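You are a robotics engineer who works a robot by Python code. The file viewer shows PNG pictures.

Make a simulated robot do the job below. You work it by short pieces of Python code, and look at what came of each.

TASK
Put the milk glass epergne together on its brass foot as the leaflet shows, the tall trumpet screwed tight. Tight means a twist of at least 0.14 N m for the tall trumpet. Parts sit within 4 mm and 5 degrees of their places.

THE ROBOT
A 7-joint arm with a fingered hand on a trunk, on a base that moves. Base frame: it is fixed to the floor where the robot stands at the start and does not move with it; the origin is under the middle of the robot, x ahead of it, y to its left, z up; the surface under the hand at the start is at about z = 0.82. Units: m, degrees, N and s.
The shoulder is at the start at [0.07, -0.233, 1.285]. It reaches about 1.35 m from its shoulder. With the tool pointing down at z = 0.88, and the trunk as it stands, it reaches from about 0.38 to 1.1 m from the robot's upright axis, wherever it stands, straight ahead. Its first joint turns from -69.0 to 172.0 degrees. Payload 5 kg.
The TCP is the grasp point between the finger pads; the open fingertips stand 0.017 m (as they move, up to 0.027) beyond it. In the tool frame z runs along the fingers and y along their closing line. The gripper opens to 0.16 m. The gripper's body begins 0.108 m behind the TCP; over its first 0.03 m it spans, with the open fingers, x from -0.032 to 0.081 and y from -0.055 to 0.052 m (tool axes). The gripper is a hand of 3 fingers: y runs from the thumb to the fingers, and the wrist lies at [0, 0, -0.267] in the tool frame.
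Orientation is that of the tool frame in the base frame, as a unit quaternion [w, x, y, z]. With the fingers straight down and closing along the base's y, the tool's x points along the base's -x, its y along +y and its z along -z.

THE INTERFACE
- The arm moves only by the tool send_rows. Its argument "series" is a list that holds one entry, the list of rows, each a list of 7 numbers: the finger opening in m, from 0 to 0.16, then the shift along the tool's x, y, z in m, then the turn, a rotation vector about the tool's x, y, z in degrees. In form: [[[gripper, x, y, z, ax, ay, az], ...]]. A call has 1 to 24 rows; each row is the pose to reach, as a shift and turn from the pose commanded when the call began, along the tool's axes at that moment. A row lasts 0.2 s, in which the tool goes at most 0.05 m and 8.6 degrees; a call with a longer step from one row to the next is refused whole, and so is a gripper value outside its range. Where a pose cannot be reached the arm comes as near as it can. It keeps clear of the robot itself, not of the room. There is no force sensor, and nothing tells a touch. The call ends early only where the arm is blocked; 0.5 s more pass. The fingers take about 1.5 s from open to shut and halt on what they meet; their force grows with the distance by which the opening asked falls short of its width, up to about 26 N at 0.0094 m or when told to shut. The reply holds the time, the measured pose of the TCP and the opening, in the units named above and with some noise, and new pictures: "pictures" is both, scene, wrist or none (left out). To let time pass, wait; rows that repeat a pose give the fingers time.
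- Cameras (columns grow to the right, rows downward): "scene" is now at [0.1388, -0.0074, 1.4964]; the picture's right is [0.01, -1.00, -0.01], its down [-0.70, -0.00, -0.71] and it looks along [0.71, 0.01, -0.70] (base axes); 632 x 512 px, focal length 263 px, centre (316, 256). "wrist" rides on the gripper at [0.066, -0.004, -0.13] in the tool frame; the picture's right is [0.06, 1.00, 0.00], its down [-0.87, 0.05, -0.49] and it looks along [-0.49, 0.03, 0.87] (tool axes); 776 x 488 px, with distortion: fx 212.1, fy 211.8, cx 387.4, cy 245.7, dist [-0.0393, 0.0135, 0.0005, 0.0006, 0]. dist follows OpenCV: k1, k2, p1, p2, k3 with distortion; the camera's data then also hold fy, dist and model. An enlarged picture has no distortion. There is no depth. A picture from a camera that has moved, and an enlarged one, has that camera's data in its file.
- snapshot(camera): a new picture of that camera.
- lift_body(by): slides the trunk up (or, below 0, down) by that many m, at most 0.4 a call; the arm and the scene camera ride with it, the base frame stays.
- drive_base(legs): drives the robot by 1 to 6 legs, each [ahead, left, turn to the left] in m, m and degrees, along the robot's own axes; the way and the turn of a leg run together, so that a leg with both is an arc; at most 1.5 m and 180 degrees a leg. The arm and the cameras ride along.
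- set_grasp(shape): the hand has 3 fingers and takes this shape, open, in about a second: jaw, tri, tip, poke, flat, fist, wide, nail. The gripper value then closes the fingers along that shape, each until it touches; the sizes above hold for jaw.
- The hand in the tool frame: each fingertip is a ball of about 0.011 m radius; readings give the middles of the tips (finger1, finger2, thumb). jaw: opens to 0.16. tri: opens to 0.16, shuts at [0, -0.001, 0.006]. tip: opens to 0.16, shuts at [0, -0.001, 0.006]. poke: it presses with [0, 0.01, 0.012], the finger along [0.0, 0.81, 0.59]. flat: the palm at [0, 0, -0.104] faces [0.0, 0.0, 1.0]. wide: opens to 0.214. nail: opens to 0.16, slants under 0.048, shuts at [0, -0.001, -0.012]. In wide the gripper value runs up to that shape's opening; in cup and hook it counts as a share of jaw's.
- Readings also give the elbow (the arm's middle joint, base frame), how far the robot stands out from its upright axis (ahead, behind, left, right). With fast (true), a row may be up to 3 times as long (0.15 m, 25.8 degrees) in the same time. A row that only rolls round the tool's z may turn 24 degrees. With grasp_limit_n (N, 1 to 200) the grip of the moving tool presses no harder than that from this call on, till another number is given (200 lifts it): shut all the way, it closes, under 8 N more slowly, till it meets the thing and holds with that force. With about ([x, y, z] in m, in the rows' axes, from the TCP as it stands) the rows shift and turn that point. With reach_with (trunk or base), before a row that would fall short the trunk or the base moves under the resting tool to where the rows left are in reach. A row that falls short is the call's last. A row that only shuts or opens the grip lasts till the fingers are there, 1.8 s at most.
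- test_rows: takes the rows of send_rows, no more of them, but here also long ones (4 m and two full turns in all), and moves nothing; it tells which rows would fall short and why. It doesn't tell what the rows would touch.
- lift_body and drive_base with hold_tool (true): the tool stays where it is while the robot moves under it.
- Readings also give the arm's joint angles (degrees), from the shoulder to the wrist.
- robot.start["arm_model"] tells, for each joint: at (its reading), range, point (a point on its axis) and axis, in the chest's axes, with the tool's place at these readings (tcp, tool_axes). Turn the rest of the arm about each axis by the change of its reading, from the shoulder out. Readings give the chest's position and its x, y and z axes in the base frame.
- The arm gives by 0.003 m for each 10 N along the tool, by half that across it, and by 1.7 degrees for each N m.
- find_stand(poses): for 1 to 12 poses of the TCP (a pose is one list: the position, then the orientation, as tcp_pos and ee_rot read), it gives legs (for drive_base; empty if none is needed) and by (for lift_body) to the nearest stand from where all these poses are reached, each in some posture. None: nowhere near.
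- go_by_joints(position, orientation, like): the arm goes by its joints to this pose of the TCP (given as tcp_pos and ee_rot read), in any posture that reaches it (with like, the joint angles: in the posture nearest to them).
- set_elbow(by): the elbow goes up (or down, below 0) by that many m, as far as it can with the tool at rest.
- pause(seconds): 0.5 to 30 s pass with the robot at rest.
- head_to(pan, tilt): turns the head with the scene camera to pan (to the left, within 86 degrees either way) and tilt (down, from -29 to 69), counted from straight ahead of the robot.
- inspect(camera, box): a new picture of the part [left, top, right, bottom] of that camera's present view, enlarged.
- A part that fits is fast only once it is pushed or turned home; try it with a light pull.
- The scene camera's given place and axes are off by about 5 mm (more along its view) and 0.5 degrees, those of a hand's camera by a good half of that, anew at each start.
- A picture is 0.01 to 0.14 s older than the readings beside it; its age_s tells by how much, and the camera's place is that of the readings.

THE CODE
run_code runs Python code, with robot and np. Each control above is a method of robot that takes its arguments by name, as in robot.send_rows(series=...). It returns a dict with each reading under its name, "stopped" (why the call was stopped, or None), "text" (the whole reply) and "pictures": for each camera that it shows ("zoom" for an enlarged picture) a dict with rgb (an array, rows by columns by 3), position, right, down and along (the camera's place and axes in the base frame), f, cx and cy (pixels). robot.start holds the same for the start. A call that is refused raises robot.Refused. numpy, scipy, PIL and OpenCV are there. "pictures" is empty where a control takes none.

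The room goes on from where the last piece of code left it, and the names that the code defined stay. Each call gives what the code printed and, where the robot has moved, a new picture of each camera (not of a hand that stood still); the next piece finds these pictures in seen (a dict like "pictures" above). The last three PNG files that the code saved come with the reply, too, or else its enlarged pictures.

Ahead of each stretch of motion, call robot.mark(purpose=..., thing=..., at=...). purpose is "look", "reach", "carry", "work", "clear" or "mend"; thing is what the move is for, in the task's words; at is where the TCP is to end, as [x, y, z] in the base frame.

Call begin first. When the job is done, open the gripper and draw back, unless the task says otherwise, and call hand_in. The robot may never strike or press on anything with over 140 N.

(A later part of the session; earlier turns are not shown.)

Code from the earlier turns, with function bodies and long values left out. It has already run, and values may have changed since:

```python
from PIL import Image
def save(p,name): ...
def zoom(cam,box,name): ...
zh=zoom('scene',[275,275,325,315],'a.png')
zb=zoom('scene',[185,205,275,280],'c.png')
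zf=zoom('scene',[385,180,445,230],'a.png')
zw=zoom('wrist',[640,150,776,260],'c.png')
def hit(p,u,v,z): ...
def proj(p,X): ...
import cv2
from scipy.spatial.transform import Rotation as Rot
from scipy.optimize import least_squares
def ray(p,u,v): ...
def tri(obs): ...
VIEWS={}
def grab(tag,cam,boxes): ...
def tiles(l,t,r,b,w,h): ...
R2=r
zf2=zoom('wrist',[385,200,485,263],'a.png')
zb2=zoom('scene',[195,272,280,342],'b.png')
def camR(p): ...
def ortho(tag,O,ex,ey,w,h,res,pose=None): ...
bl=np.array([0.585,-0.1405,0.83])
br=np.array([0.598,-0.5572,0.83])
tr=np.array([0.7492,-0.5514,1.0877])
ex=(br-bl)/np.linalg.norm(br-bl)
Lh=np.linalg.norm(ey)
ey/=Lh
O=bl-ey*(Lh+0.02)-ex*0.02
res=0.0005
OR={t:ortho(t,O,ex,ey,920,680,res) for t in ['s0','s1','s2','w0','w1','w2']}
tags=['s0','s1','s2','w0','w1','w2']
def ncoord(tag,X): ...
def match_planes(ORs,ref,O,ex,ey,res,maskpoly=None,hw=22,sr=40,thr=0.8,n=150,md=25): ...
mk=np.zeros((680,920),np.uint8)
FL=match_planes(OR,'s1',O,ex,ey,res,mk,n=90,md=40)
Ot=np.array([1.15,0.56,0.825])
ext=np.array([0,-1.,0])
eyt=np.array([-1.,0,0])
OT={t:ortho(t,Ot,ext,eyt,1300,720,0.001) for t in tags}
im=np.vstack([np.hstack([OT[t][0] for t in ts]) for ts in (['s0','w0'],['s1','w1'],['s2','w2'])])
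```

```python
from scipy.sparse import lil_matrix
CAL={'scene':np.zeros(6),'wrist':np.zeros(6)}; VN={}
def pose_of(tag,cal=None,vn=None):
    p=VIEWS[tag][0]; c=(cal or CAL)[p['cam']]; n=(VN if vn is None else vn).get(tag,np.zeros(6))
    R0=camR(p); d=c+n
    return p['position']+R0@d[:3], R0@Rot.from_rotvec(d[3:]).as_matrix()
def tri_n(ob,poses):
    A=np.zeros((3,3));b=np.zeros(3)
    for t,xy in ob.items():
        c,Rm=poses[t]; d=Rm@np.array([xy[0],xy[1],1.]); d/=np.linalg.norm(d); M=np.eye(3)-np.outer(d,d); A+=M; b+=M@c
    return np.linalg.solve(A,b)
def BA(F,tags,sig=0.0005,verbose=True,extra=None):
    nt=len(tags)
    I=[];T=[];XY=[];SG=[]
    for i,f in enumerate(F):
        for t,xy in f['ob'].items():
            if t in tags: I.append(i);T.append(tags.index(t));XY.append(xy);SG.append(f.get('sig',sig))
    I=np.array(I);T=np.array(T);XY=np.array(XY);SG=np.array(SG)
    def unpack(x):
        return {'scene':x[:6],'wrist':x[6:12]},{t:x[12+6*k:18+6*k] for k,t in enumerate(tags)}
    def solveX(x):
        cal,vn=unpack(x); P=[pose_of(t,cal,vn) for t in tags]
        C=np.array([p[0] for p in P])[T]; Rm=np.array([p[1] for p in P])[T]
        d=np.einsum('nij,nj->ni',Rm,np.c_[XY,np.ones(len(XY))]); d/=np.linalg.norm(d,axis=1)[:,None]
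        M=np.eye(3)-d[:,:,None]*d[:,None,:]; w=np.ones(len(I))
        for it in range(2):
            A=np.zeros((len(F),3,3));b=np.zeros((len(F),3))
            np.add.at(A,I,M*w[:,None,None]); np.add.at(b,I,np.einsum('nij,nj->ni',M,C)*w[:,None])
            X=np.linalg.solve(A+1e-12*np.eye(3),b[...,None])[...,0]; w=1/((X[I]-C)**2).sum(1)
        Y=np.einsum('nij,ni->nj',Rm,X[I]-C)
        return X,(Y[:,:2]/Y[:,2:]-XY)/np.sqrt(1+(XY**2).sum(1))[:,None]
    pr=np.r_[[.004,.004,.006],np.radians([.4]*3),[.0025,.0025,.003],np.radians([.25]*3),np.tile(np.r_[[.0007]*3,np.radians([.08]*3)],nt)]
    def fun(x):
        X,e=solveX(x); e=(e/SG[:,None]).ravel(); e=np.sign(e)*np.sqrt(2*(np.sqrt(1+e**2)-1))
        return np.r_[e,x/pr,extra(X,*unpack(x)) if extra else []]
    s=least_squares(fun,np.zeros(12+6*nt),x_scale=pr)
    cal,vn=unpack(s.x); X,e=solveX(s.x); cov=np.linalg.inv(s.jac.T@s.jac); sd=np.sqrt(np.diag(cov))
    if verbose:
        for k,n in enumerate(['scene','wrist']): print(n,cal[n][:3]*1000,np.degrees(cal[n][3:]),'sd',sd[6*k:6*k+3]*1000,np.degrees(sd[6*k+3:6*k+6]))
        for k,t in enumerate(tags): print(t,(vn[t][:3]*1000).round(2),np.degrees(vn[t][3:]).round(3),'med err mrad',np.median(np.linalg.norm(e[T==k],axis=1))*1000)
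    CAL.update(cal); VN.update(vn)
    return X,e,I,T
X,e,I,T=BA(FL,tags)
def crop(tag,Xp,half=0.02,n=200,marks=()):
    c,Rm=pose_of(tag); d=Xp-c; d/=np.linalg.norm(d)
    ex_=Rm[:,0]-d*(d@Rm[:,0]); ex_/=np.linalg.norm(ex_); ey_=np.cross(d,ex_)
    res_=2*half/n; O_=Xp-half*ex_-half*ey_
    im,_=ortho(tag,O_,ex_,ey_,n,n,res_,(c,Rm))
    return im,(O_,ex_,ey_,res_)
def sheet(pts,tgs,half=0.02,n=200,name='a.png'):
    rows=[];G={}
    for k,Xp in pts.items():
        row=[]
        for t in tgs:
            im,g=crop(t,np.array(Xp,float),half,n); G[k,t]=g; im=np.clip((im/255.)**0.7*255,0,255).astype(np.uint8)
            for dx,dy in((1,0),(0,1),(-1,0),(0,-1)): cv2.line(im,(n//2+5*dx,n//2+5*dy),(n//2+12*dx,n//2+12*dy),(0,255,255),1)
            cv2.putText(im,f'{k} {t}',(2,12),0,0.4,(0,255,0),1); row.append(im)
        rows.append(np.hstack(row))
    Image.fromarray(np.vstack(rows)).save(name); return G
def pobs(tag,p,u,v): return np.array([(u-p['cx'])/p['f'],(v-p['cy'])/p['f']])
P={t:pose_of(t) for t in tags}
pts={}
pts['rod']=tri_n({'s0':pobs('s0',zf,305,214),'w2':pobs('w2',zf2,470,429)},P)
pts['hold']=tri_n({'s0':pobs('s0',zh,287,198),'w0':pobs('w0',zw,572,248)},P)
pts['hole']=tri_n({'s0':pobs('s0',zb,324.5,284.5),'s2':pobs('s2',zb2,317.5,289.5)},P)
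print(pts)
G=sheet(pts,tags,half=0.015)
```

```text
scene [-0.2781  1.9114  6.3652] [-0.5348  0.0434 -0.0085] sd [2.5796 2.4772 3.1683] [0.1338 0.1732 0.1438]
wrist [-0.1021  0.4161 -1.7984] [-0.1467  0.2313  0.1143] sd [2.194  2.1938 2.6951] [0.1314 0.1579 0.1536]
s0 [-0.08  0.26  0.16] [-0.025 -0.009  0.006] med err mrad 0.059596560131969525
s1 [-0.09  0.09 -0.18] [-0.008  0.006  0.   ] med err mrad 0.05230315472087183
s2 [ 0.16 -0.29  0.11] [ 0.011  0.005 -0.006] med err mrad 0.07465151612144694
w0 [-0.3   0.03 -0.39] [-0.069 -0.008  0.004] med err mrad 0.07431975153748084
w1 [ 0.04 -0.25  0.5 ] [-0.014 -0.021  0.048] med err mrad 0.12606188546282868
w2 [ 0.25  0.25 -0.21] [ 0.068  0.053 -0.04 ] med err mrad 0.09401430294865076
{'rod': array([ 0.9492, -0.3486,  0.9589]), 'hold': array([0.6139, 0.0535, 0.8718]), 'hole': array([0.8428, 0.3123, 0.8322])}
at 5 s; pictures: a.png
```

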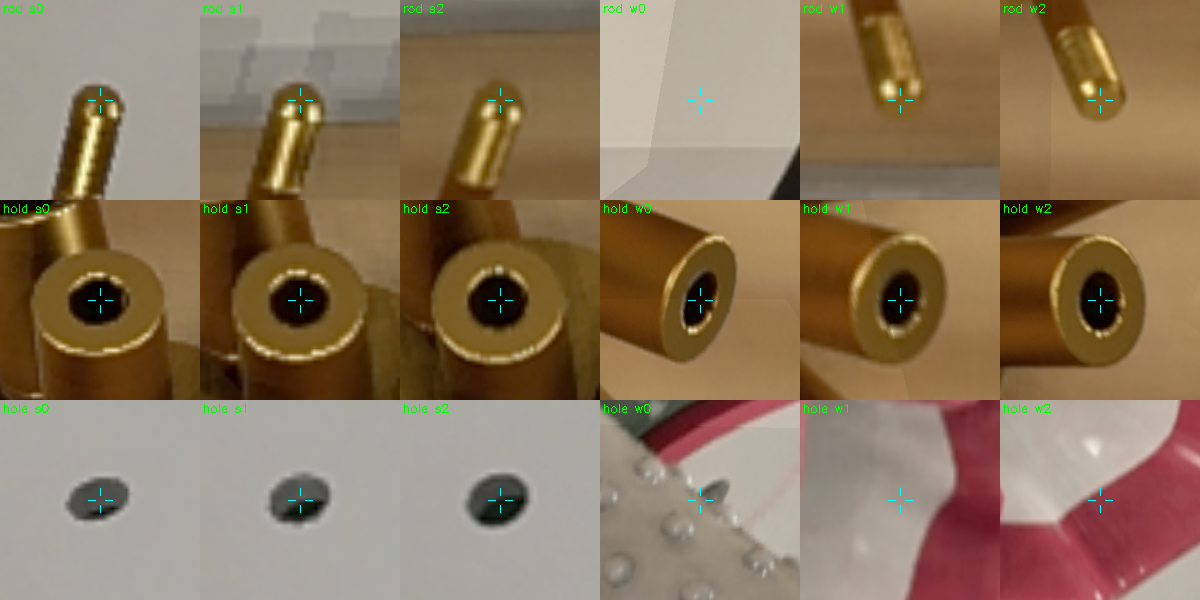

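```python
def vcam(tag,Xp,half,n):
    # virtual pinhole picture, calibrated
    im,(O_,ex_,ey_,res_)=crop(tag,np.array(Xp,float),half,n); c,_=pose_of(tag)
    al=np.cross(ex_,ey_); D=(np.array(Xp)-c)@al
    return dict(rgb=im,position=c,right=ex_,down=ey_,along=al,f=D/res_,cx=n/2,cy=n/2)
def redmask(im):
    im=im.astype(float); return ((im[...,0]>1.55*im[...,1])&(im[...,2]>0.95*im[...,1])&(im[...,0]>50)).astype(np.uint8)
BV={t:vcam(t,[0.843,0.312,0.865],0.125,700) for t in ['s0','s1','s2','w1','w2']}
inner={};outer={}
for t in ['s0','s1','s2']:
    m=cv2.morphologyEx(redmask(BV[t]['rgb']),cv2.MORPH_CLOSE,np.ones((15,15),np.uint8))
    cs,hh=cv2.findContours(m,cv2.RETR_CCOMP,cv2.CHAIN_APPROX_NONE)
    cs=sorted(cs,key=cv2.contourArea)[::-1]; print(t,[cv2.contourArea(c) for c in cs[:3]])
    outer[t]=cs[0][::6,0].astype(float); inner[t]=cs[1][::6,0].astype(float)
from scipy.spatial import cKDTree
th=np.linspace(0,2*np.pi,3000,endpoint=False)
def rim(q,N,th=th):
    w=np.cos(N*th-q[6]); r=q[3]+q[5]*w
    return np.c_[q[0]+r*np.cos(th),q[1]+r*np.sin(th),q[2]+q[4]*w]
best=[]
for N in (6,7,8,9):
  for ph in (0,2,4):
    def f(q): return np.concatenate([cKDTree(proj(BV[t],rim(q,N))).query(outer[t])[0] for t in outer])
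    s=least_squares(f,[0.843,0.312,0.88,0.105,0.004,0,ph],loss='soft_l1',x_scale=[.001]*6+[.1]); best.append((s.cost,N,s.x))
best.sort(key=lambda a:a[0]); 
for b in best[:4]: print(b)
_,NB,qb=best[0]
ims=[]
for t in BV:
    im=BV[t]['rgb'].copy()
    for u,v in proj(BV[t],rim(qb,NB)[::20]): cv2.circle(im,(int(u),int(v)),1,(0,255,0),-1)
    ims.append(im)
Image.fromarray(np.vstack([np.hstack(ims[:2]),np.hstack(ims[3:])])).save('a.png')
```

```text
s0 [180574.0, 148166.5]
s1 [212895.0, 174127.0]
s2 [226061.5, 183857.0]
(np.float64(215.59007471806063), 8, array([0.8431, 0.3126, 0.869 , 0.1071, 0.0039, 0.    , 0.6904]))
(np.float64(215.59007494827821), 8, array([ 0.8431,  0.3126,  0.869 ,  0.1071, -0.0039, -0.    ,  3.832 ]))
(np.float64(215.59018850236316), 8, array([0.8431, 0.3126, 0.869 , 0.1071, 0.0039, 0.    , 0.69  ]))
(np.float64(1561.5462845929787), 9, array([0.8431, 0.3127, 0.869 , 0.1072, 0.0002, 0.0018, 1.1237]))
at 5 s; pictures: a.png
```

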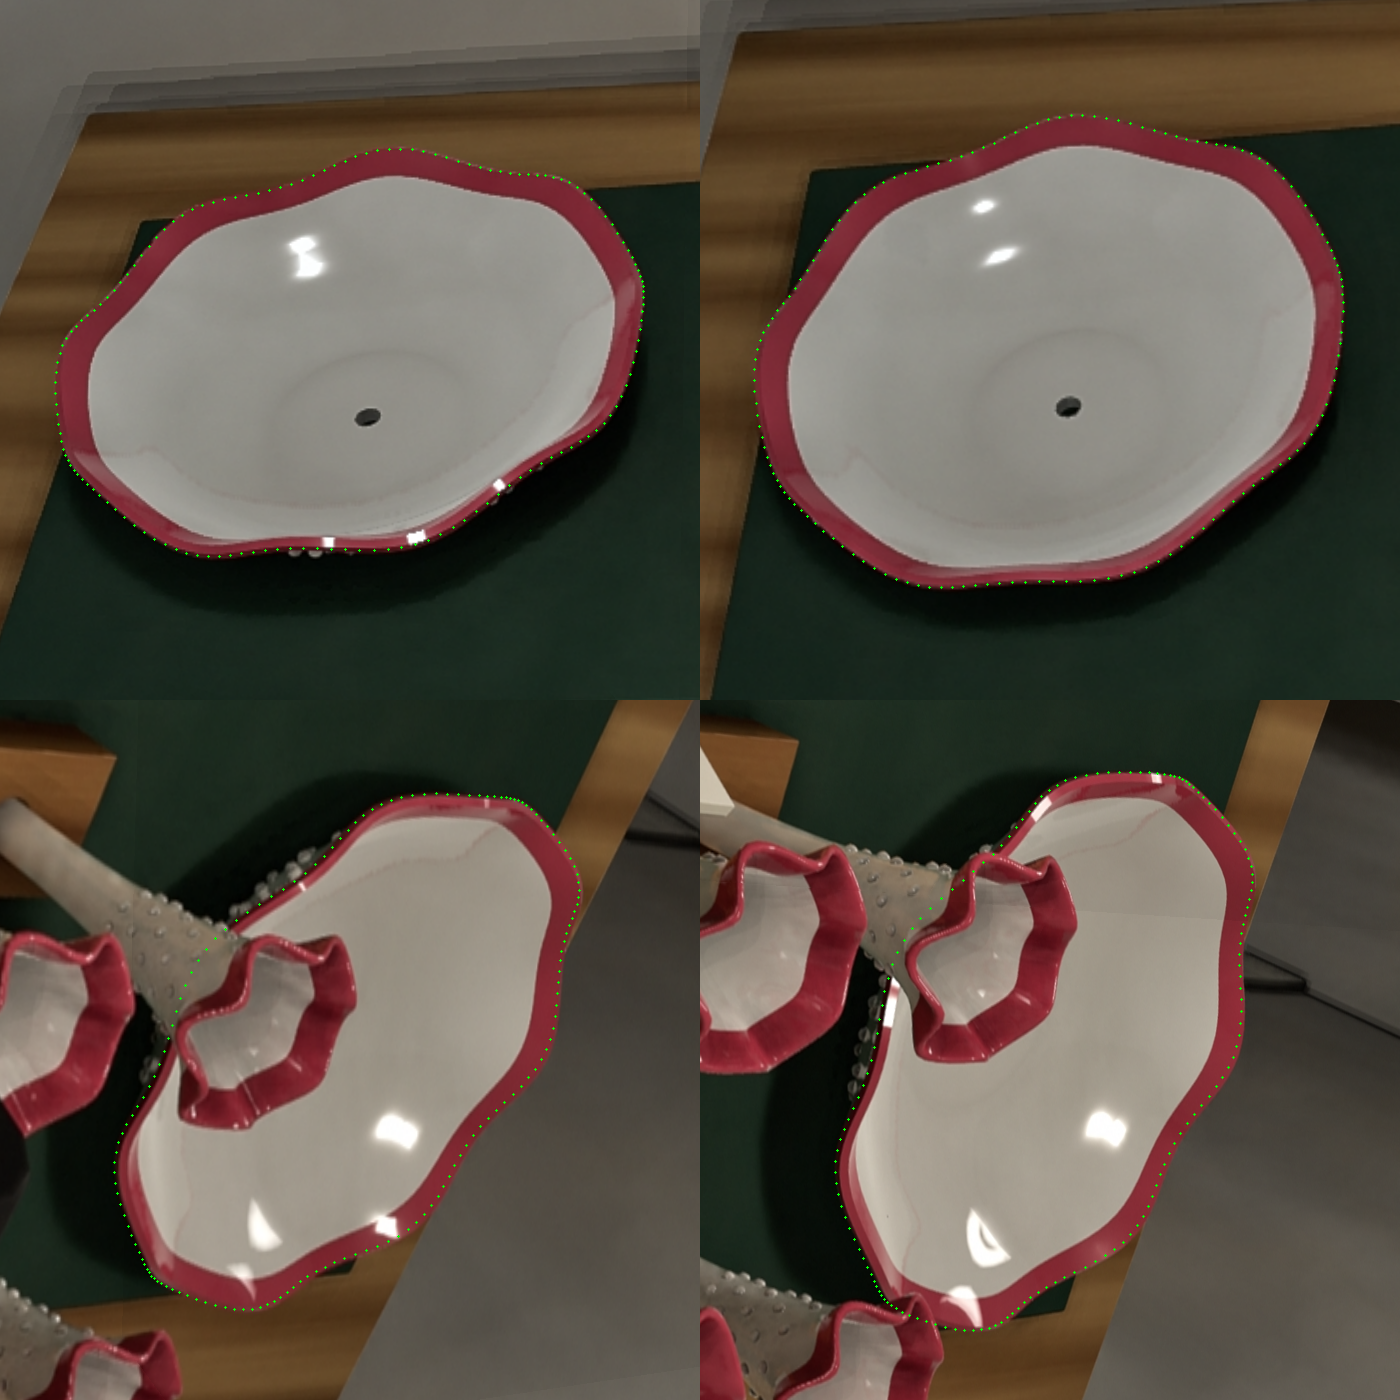

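```python
zg=zoom('scene',[480,150,632,275],'a.png')
im=np.clip((zg['rgb']/255.)**0.45*255,0,255).astype(np.uint8)
def q2R(q): return Rot.from_quat([q[1],q[2],q[3],q[0]]).as_matrix()
def R2q(Rm):
    x,y,z,w=Rot.from_matrix(Rm).as_quat(); return [w,x,y,z]
def calp(p,cam,extra=None):
    R0=camR(p); d=CAL[cam]+(0 if extra is None else extra); Rm=R0@Rot.from_rotvec(d[3:]).as_matrix()
    q=dict(p); q.update(position=p['position']+R0@d[:3],right=Rm[:,0],down=Rm[:,1],along=Rm[:,2]); return q
zgc=calp(zg,'scene')
Rt=q2R(R2['ee_rot']); tp=np.array(R2['tcp_pos'])
im=cv2.resize(im,None,fx=2,fy=2,interpolation=cv2.INTER_CUBIC)
for ft in R2['fingertips']:
    Xf=tp+Rt@np.array(ft); u,v=proj(zgc,Xf); D=(Xf-zgc['position'])@zgc['along']
    cv2.circle(im,(int(2*u),int(2*v)),int(2*0.011*zgc['f']/D),(0,255,0),1)
    u2,v2=proj(zgc,Xf-Rt[:,2]*0.05); cv2.line(im,(int(2*u),int(2*v)),(int(2*u2),int(2*v2)),(255,255,0),1)
Image.fromarray(im).save('a.png')
zg2=zoom('wrist',[160,180,620,470],'b.png'); zg2c=calp(zg2,'wrist')
im=np.clip((zg2['rgb']/255.)**0.45*255,0,255).astype(np.uint8)
im=cv2.resize(im,None,fx=2,fy=2,interpolation=cv2.INTER_CUBIC)
for ft in R2['fingertips']:
    Xf=tp+Rt@np.array(ft); u,v=proj(zg2c,Xf); D=(Xf-zg2c['position'])@zg2c['along']
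    cv2.circle(im,(int(2*u),int(2*v)),int(2*0.011*zg2c['f']/D),(0,255,0),1)
    u2,v2=proj(zg2c,Xf-Rt[:,2]*0.05); cv2.line(im,(int(2*u),int(2*v)),(int(2*u2),int(2*v2)),(255,255,0),1)
Image.fromarray(im).save('b.png')
```

```text
at 5 s; pictures: a.png, b.png
```

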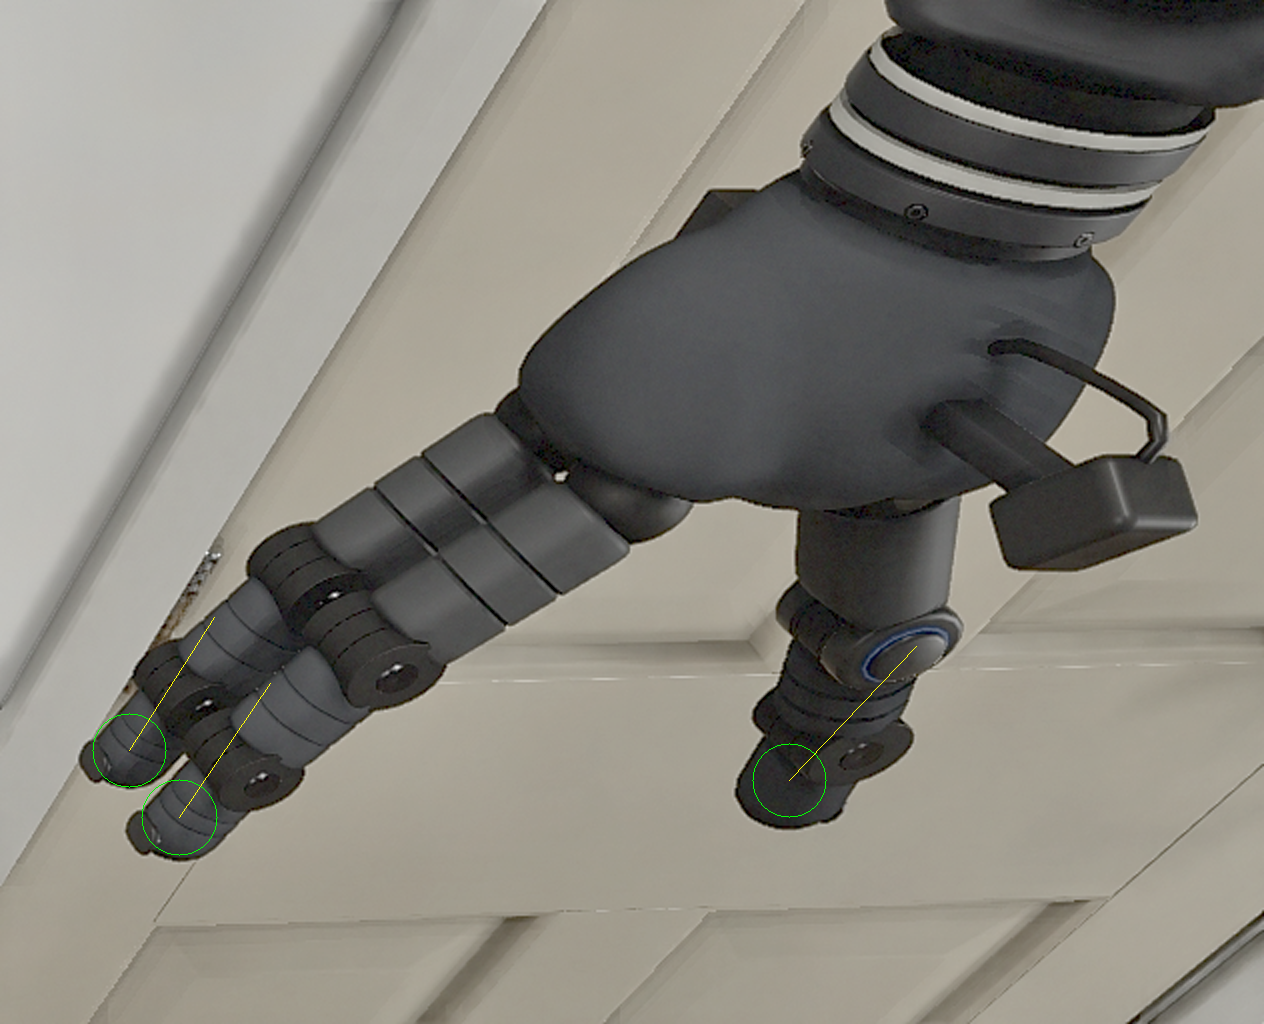

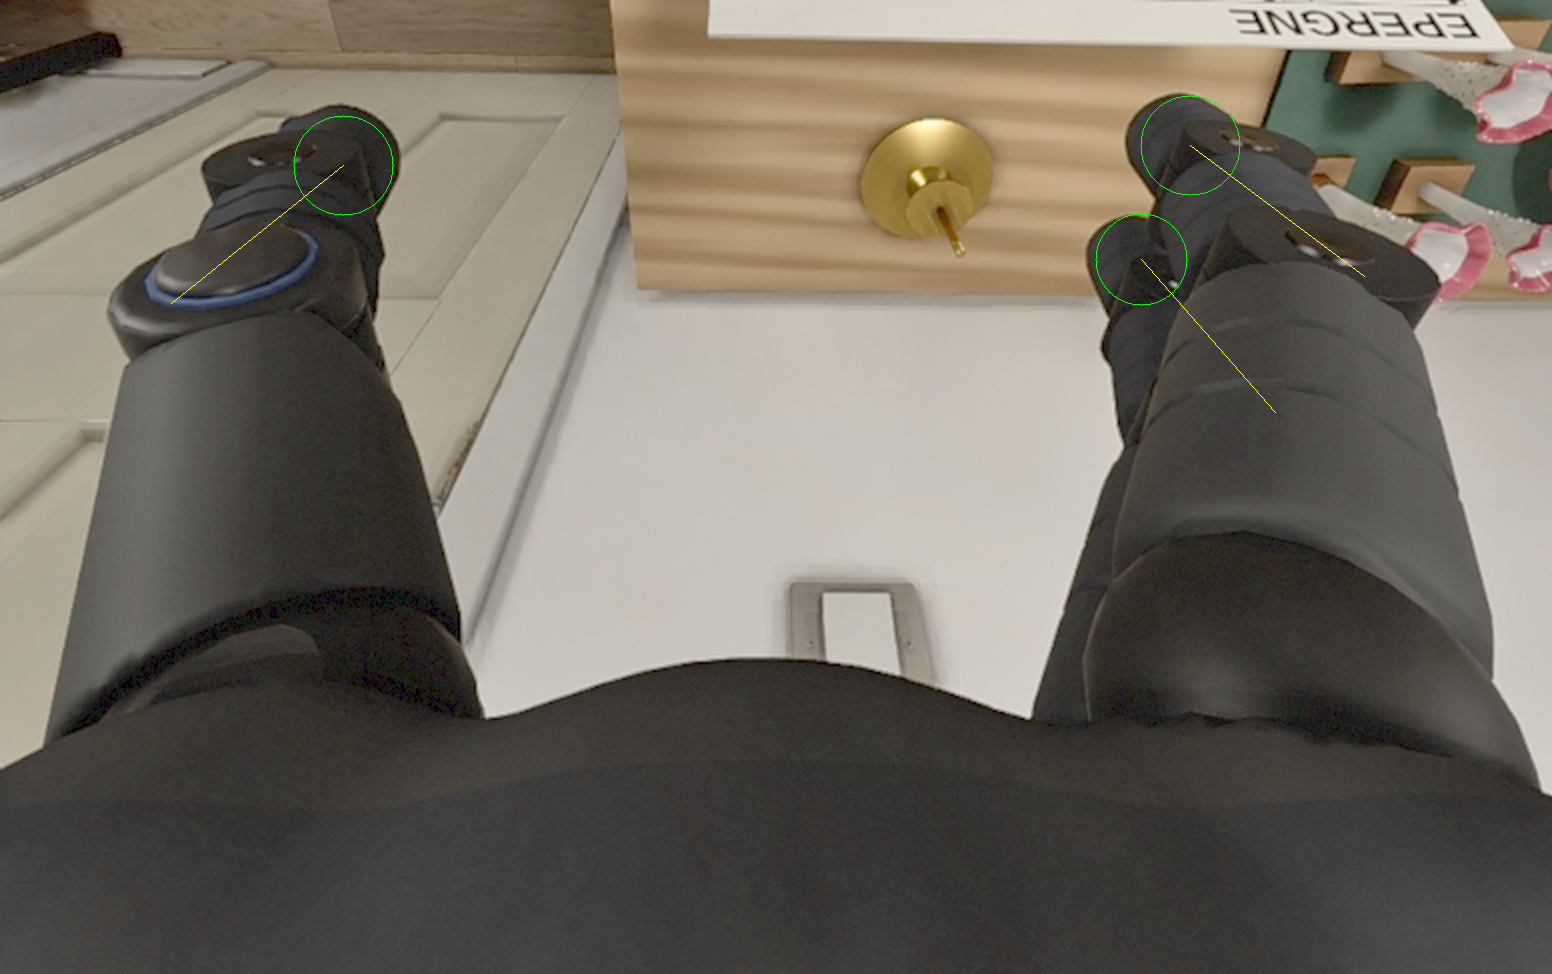

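```python
def f(q): return np.concatenate([cKDTree(proj(BV[t],rim(q,8))).query(inner[t])[0] for t in inner])
s=least_squares(f,[0.843,0.312,0.865,0.096,0.003,0,0.69],loss='soft_l1',x_scale=[.001]*6+[.1]); print('inner',s.x,s.cost); qbi=s.x
pts={'matFL':[0.706,0.425,0.827],'matFR':[0.745,-0.046,0.827],'matBR':[1.026,-0.026,0.827],'tabFR':[0.526,-0.662,0.82],'tabBR':[1.108,-0.643,0.82]}
G=sheet(pts,['s0','s1','s2','w1','w2'],half=0.015,n=240)
FV={t:vcam(t,[0.949,-0.349,0.885],0.085,600) for t in ['s1','s2','w1','w2']}
Image.fromarray(np.vstack([np.hstack([FV['s1']['rgb'],FV['s2']['rgb']]),np.hstack([FV['w1']['rgb'],FV['w2']['rgb']])])).save('b.png')
im=np.hstack([BV['s0']['rgb'],BV['s2']['rgb']]).astype(float); im=np.clip((im-135)*5,0,255).astype(np.uint8); Image.fromarray(im).save('c.png')
```

```text
inner [0.8427 0.3124 0.8656 0.0969 0.0026 0.0001 0.6749] 412.34177380443475
at 5 s; pictures: a.png, b.png, c.png
```

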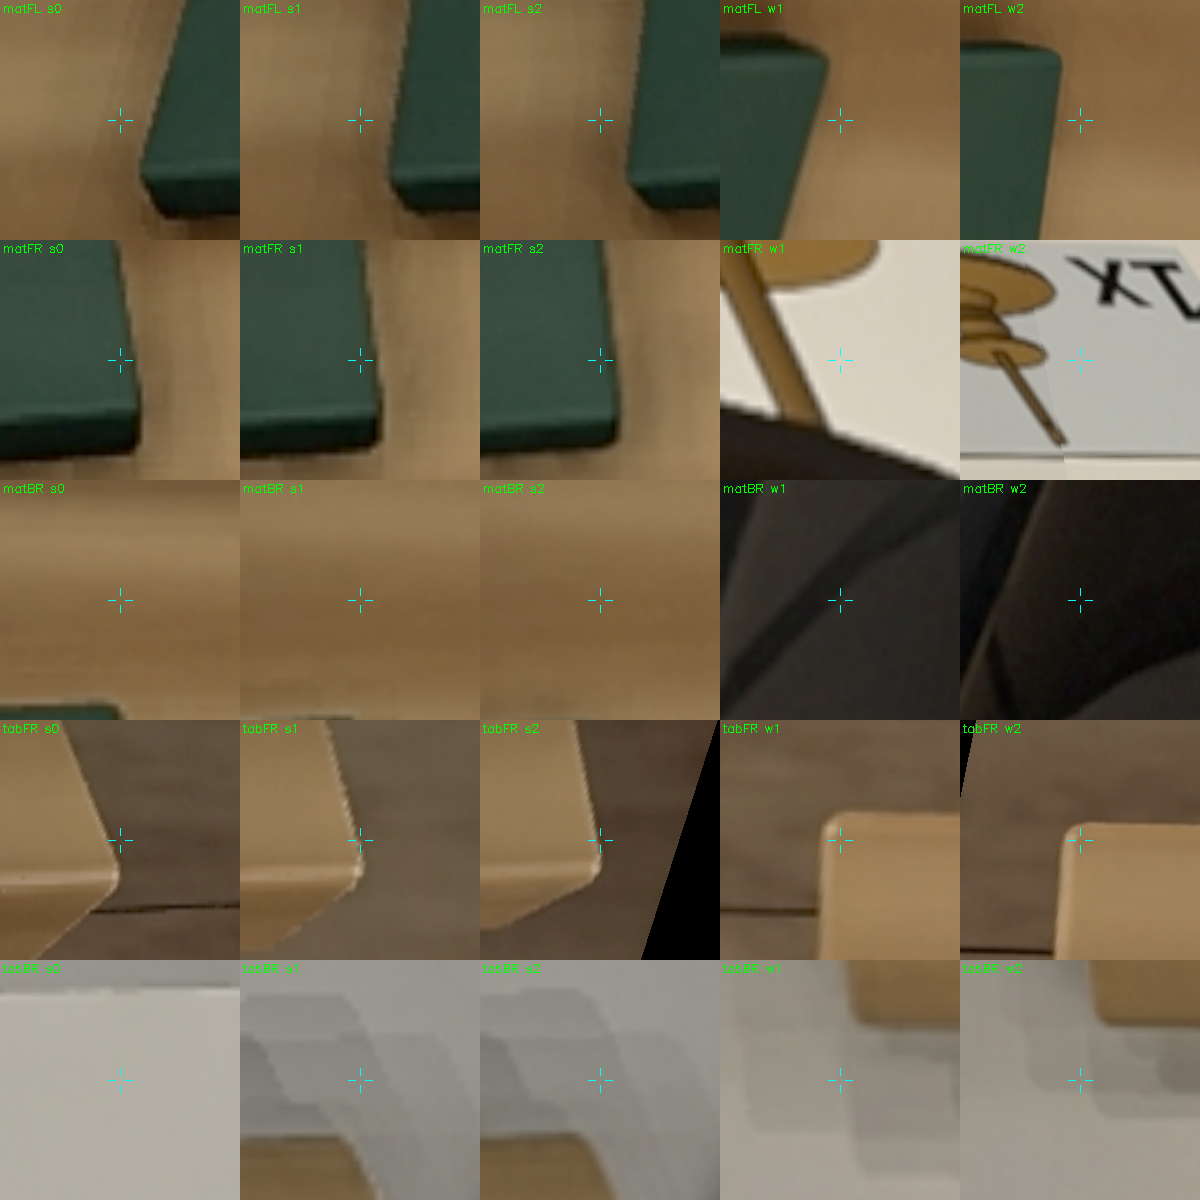

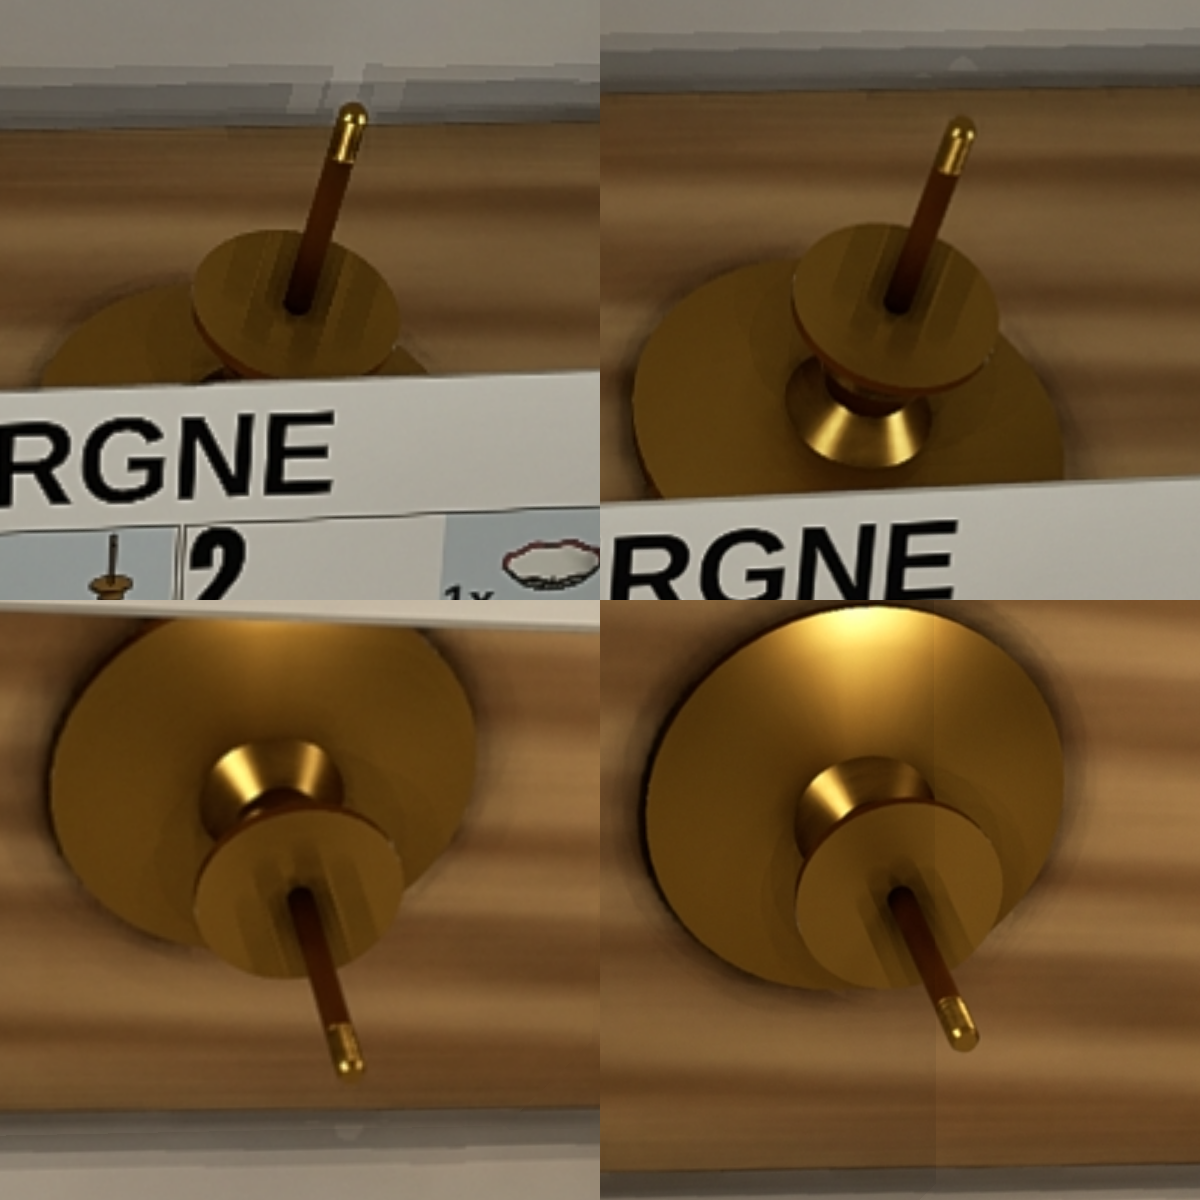

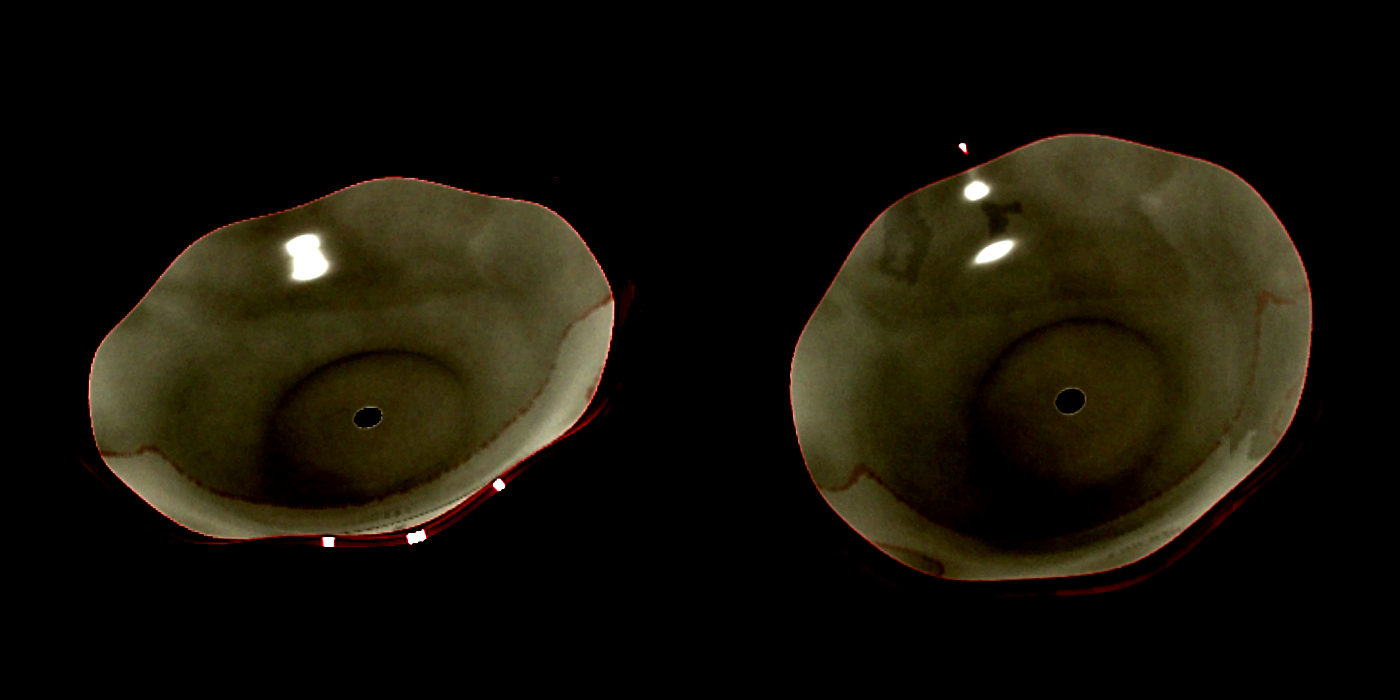

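```python
def pick(G,k,d,sig=0.0005):
    ob={}
    for t,(u,v) in d.items():
        O_,ex_,ey_,res_=G[k,t]; Xp=O_+u*res_*ex_+v*res_*ey_; c,Rm=pose_of(t); Y=(Xp-c)@Rm; ob[t]=Y[:2]/Y[2]
    P={t:pose_of(t) for t in ob}; Xp=tri_n(ob,P)
    er={t:round(float(np.linalg.norm(np.cross(Xp-P[t][0],P[t][1]@np.r_[ob[t],1]/np.linalg.norm(np.r_[ob[t],1]))))*1000,2) for t in ob}
    print(k,Xp,er); return dict(X=Xp,ob=ob,sig=sig)
FM=[pick(G,'matFL',{'s0':(144,174),'s1':(152,174),'s2':(150,177),'w1':(107,62),'w2':(100,58)}),
pick(G,'matFR',{'s0':(138,168),'s1':(139,172),'s2':(137,173)}),
pick(G,'tabFR',{'s0':(115,152),'s1':(120,147),'s2':(118,142),'w1':(107,103),'w2':(108,110)}),
pick(G,'tabBR',{'s1':(103,177),'s2':(104,176),'w1':(137,63),'w2':(140,62)})]
print('seat',tri([(FV['s1'],296,304),(FV['s2'],297,302),(FV['w1'],299,296),(FV['w2'],300,296)]))
print('tip',tri([(FV['s1'],354,112),(FV['s2'],361,126),(FV['w1'],351,474),(FV['w2'],364,441)]))
print('thread start',tri([(FV['s1'],342,156),(FV['s2'],350,166),(FV['w1'],341,432),(FV['w2'],353,407)]))
TV={t:vcam(t,[0.85,0.09,0.93],0.13,700) for t in ['s0','s1','s2','w2']}
Image.fromarray(np.vstack([np.hstack([TV['s0']['rgb'],TV['s1']['rgb']]),np.hstack([TV['s2']['rgb'],TV['w2']['rgb']])])).save('a.png')
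HV={t:vcam(t,[0.614,0.0535,0.85],0.055,500) for t in tags}
Image.fromarray((np.vstack([np.hstack([HV[t]['rgb'] for t in ts]) for ts in (tags[:3],tags[3:])])/255.).__pow__(0.7).__mul__(255).astype(np.uint8)).save('b.png')
```

```text
matFL [0.6988 0.4199 0.8256] {'s0': 0.33, 's1': 0.28, 's2': 0.18, 'w1': 0.28, 'w2': 0.16}
matFR [ 0.7383 -0.0482  0.8255] {'s0': 0.06, 's1': 0.15, 's2': 0.09}
tabFR [ 0.5242 -0.6646  0.8152] {'s0': 0.46, 's1': 0.18, 's2': 0.35, 'w1': 0.42, 'w2': 0.36}
tabBR [ 1.1033 -0.6411  0.8145] {'s1': 0.27, 's2': 0.22, 'w1': 0.17, 'w2': 0.31}
seat (array([ 0.9493, -0.3486,  0.8829]), array([0.0003, 0.0005, 0.0003, 0.0004]))
tip (array([ 0.9496, -0.3485,  0.9588]), array([0.0004, 0.0001, 0.0003, 0.0001]))
thread start (array([ 0.9481, -0.3484,  0.9439]), array([0.0006, 0.0003, 0.0002, 0.0006]))
at 5 s; pictures: a.png, b.png
```

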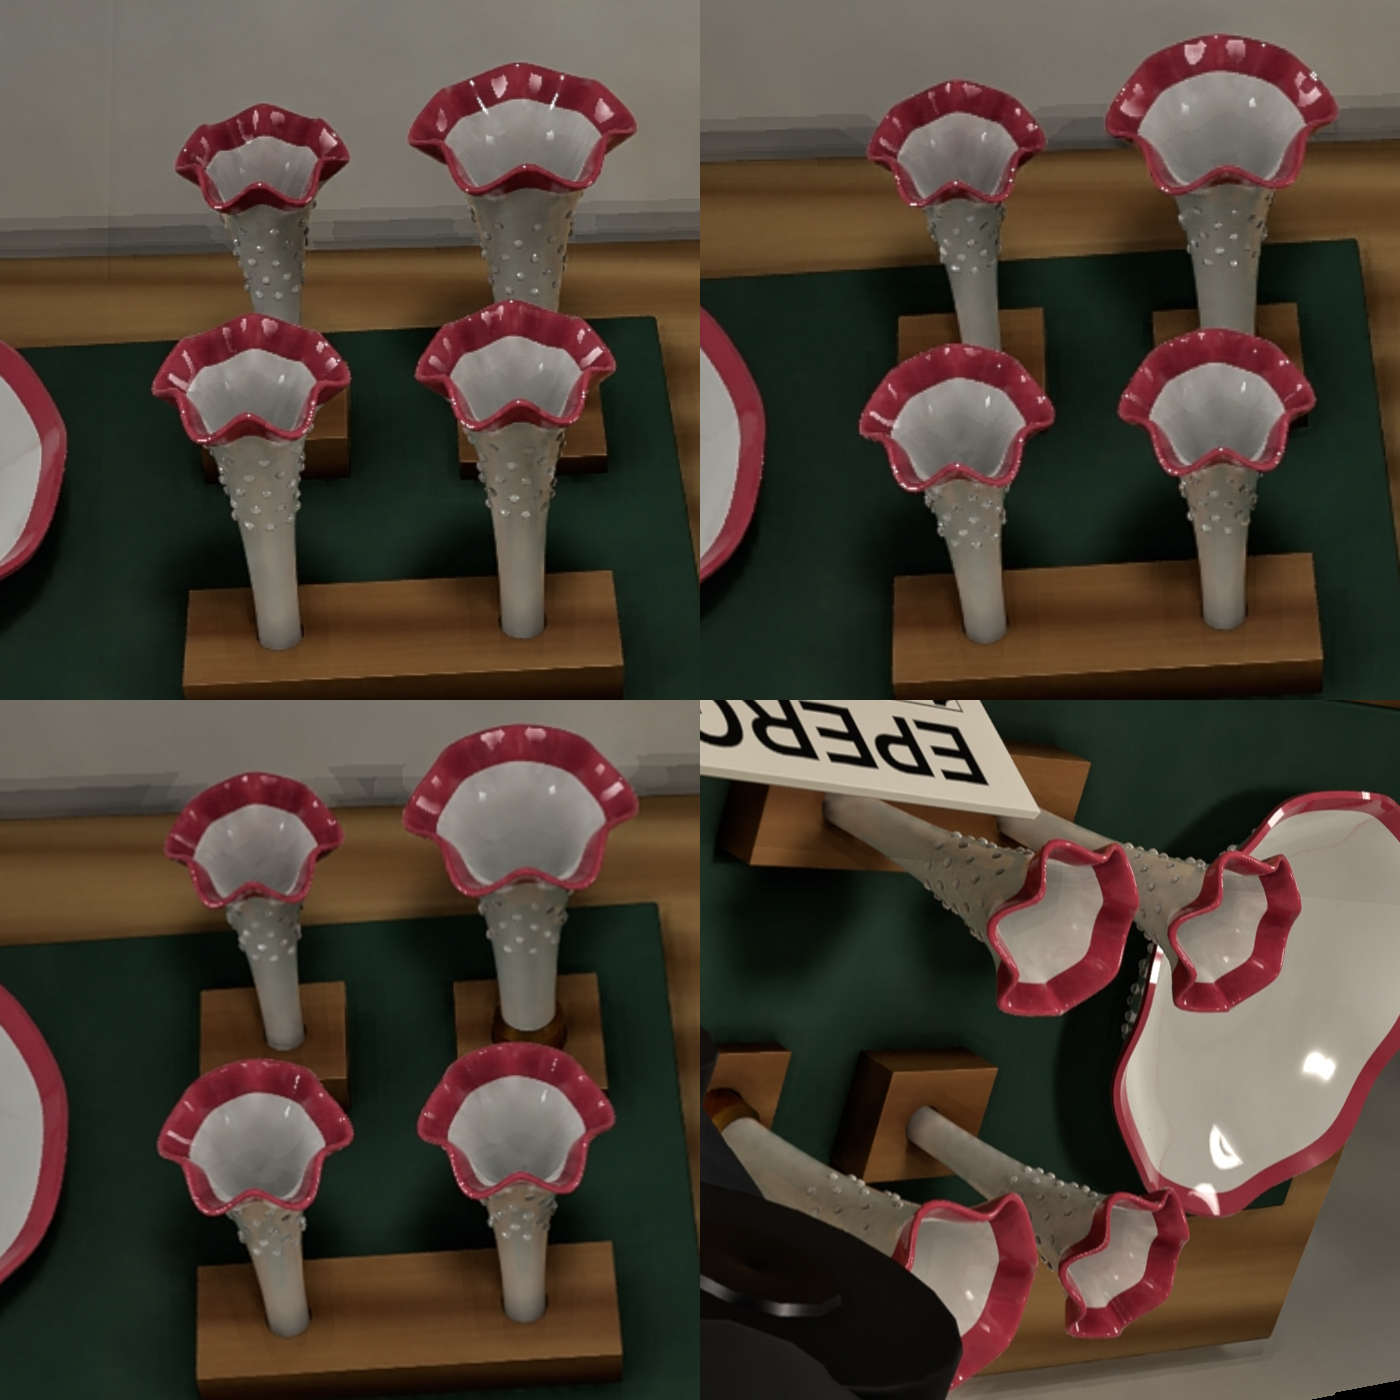

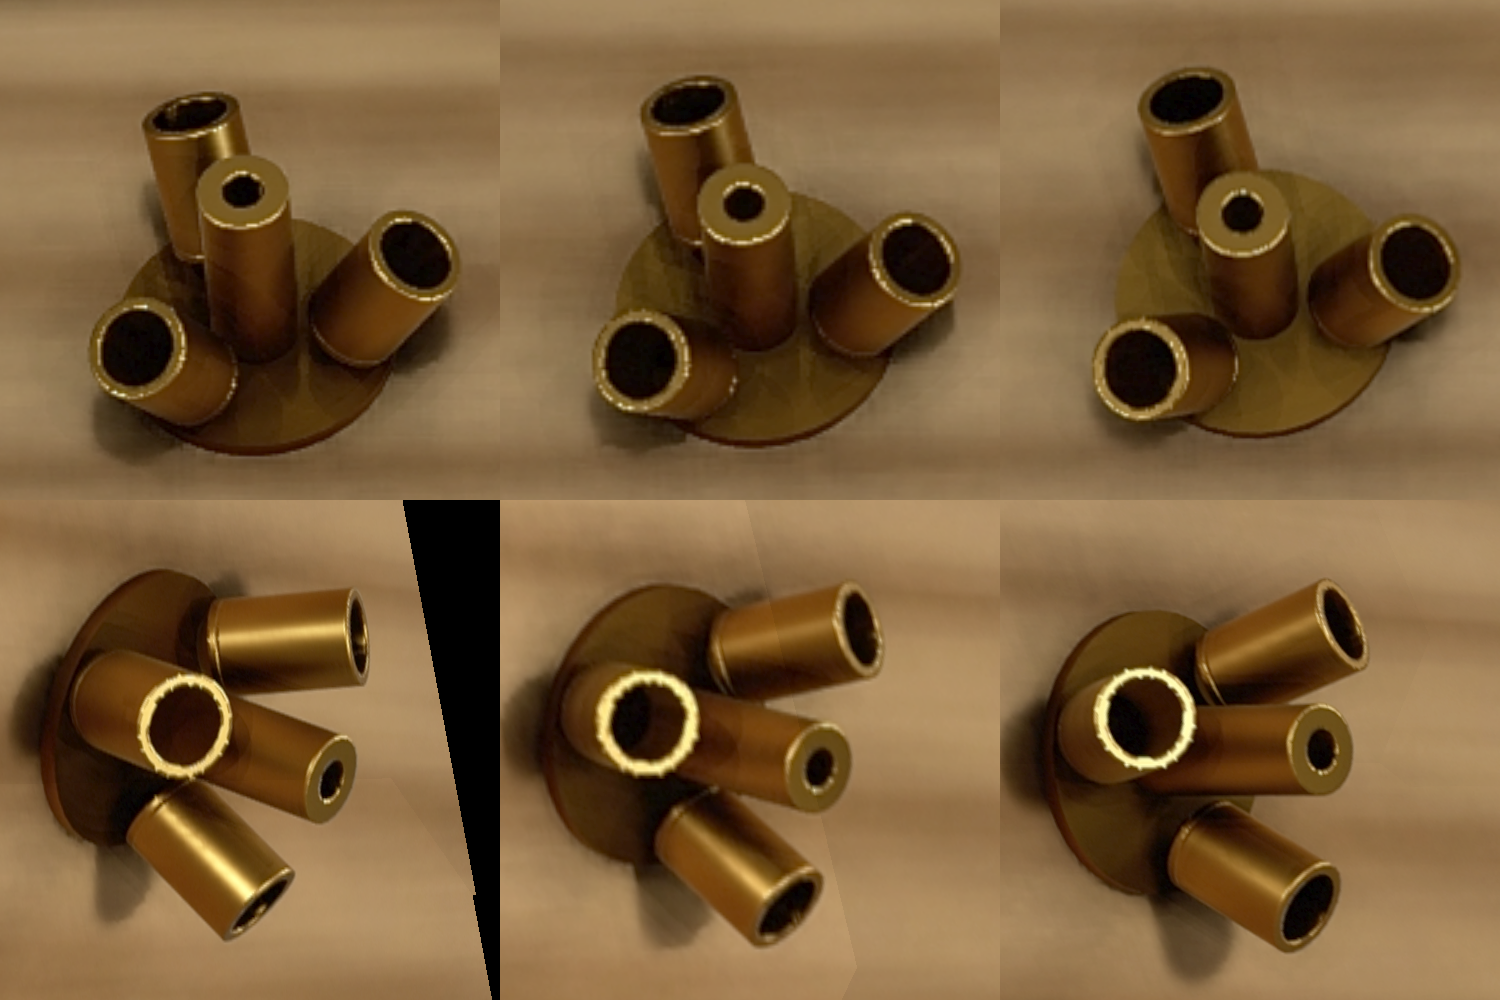

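```python
sk={'R':[(414,256),(415,260),(414,263),(185,226),(147,224),(145,218)],
    'L':[(138,348),(141,364),(141,368),(358,137),(360,127),(343,124)],
    'B':[(191,115),(188,104),(186,99),(259,403),(287,406),(309,406)],
    'C':[(243,190),(244,202),(243,213),(331,278),(319,267),(322,249)]}
SK={}
for k in sk:
    SK[k],er=tri([(HV[t],*uv) for t,uv in zip(tags,sk[k])]); print(k,SK[k],er*1000)
for k in 'RLB':
    d=SK[k]-SK['C']; print(k,np.hypot(*d[:2]),d[2],np.degrees(np.arctan2(d[1],d[0])))
def frame(ax):
    ax=np.array(ax,float)/np.linalg.norm(ax); a=np.array([1.,0,0]); a-=ax*(a@ax); a/=np.linalg.norm(a); return a,np.cross(ax,a),ax
def circ(c,ax,r,n=60):
    a,b,_=frame(ax); t=np.linspace(0,2*np.pi,n,endpoint=False); return np.array(c)+r*(np.outer(np.cos(t),a)+np.outer(np.sin(t),b))
def draw(p,Xs,col=(0,255,0),im=None,r=1):
    im=p['rgb'].copy() if im is None else im
    for u,v in proj(p,np.vstack(Xs)):
        if abs(u)<5000 and abs(v)<5000:
            if r==0:
                if 0<=round(v)<im.shape[0] and 0<=round(u)<im.shape[1]: im[int(round(v)),int(round(u))]=col
            else: cv2.circle(im,(int(round(u)),int(round(v))),r,col,-1)
    return im
def gam(im,g=0.7): return np.clip((np.asarray(im)/255.)**g*255,0,255).astype(np.uint8)
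def holder_model(top,yaw,tilt=27,rs=0.037,dz=-0.016,L=0.036):
    Xs=[circ(top,[0,0,1],0.010,40),circ(top,[0,0,1],0.0048,20),circ(top-[0,0,0.052],[0,0,1],0.031,80)]
    for k in range(3):
        a=np.radians(yaw+120*k); e=np.array([np.cos(a),np.sin(a),0]); ax=e*np.sin(np.radians(tilt))+np.array([0,0,np.cos(np.radians(tilt))])
        c=top+e*rs+[0,0,dz]; Xs+=[circ(c,ax,0.011,40),circ(c,ax,0.0083,30),circ(c-ax*L,ax,0.011,40)]
    return Xs
Xs=holder_model(SK['C'],23.5)
Image.fromarray(np.vstack([np.hstack([draw(HV[t],Xs,im=gam(HV[t]['rgb'])) for t in ts]) for ts in (tags[:3],tags[3:])])).save('b.png')
```

```text
R [0.6094 0.0172 0.8546] [0.2147 0.2277 0.099  0.193  0.3104 0.0838]
L [0.5841 0.076  0.8549] [0.119  0.7298 0.225  0.3555 0.2622 0.3878]
B [0.6477 0.0682 0.8553] [0.1256 0.2259 0.2655 0.2962 0.2337 0.1988]
C [0.6138 0.0537 0.8717] [0.1416 0.2388 0.0453 0.357  0.1878 0.1715]
R 0.036723873449353614 -0.01712278775276077 -96.94331751488686
L 0.03718018436881241 -0.01679872494730239 143.1427271923258
B 0.03689041896740903 -0.016478968417605988 23.22496176729959
at 5 s; pictures: b.png
```

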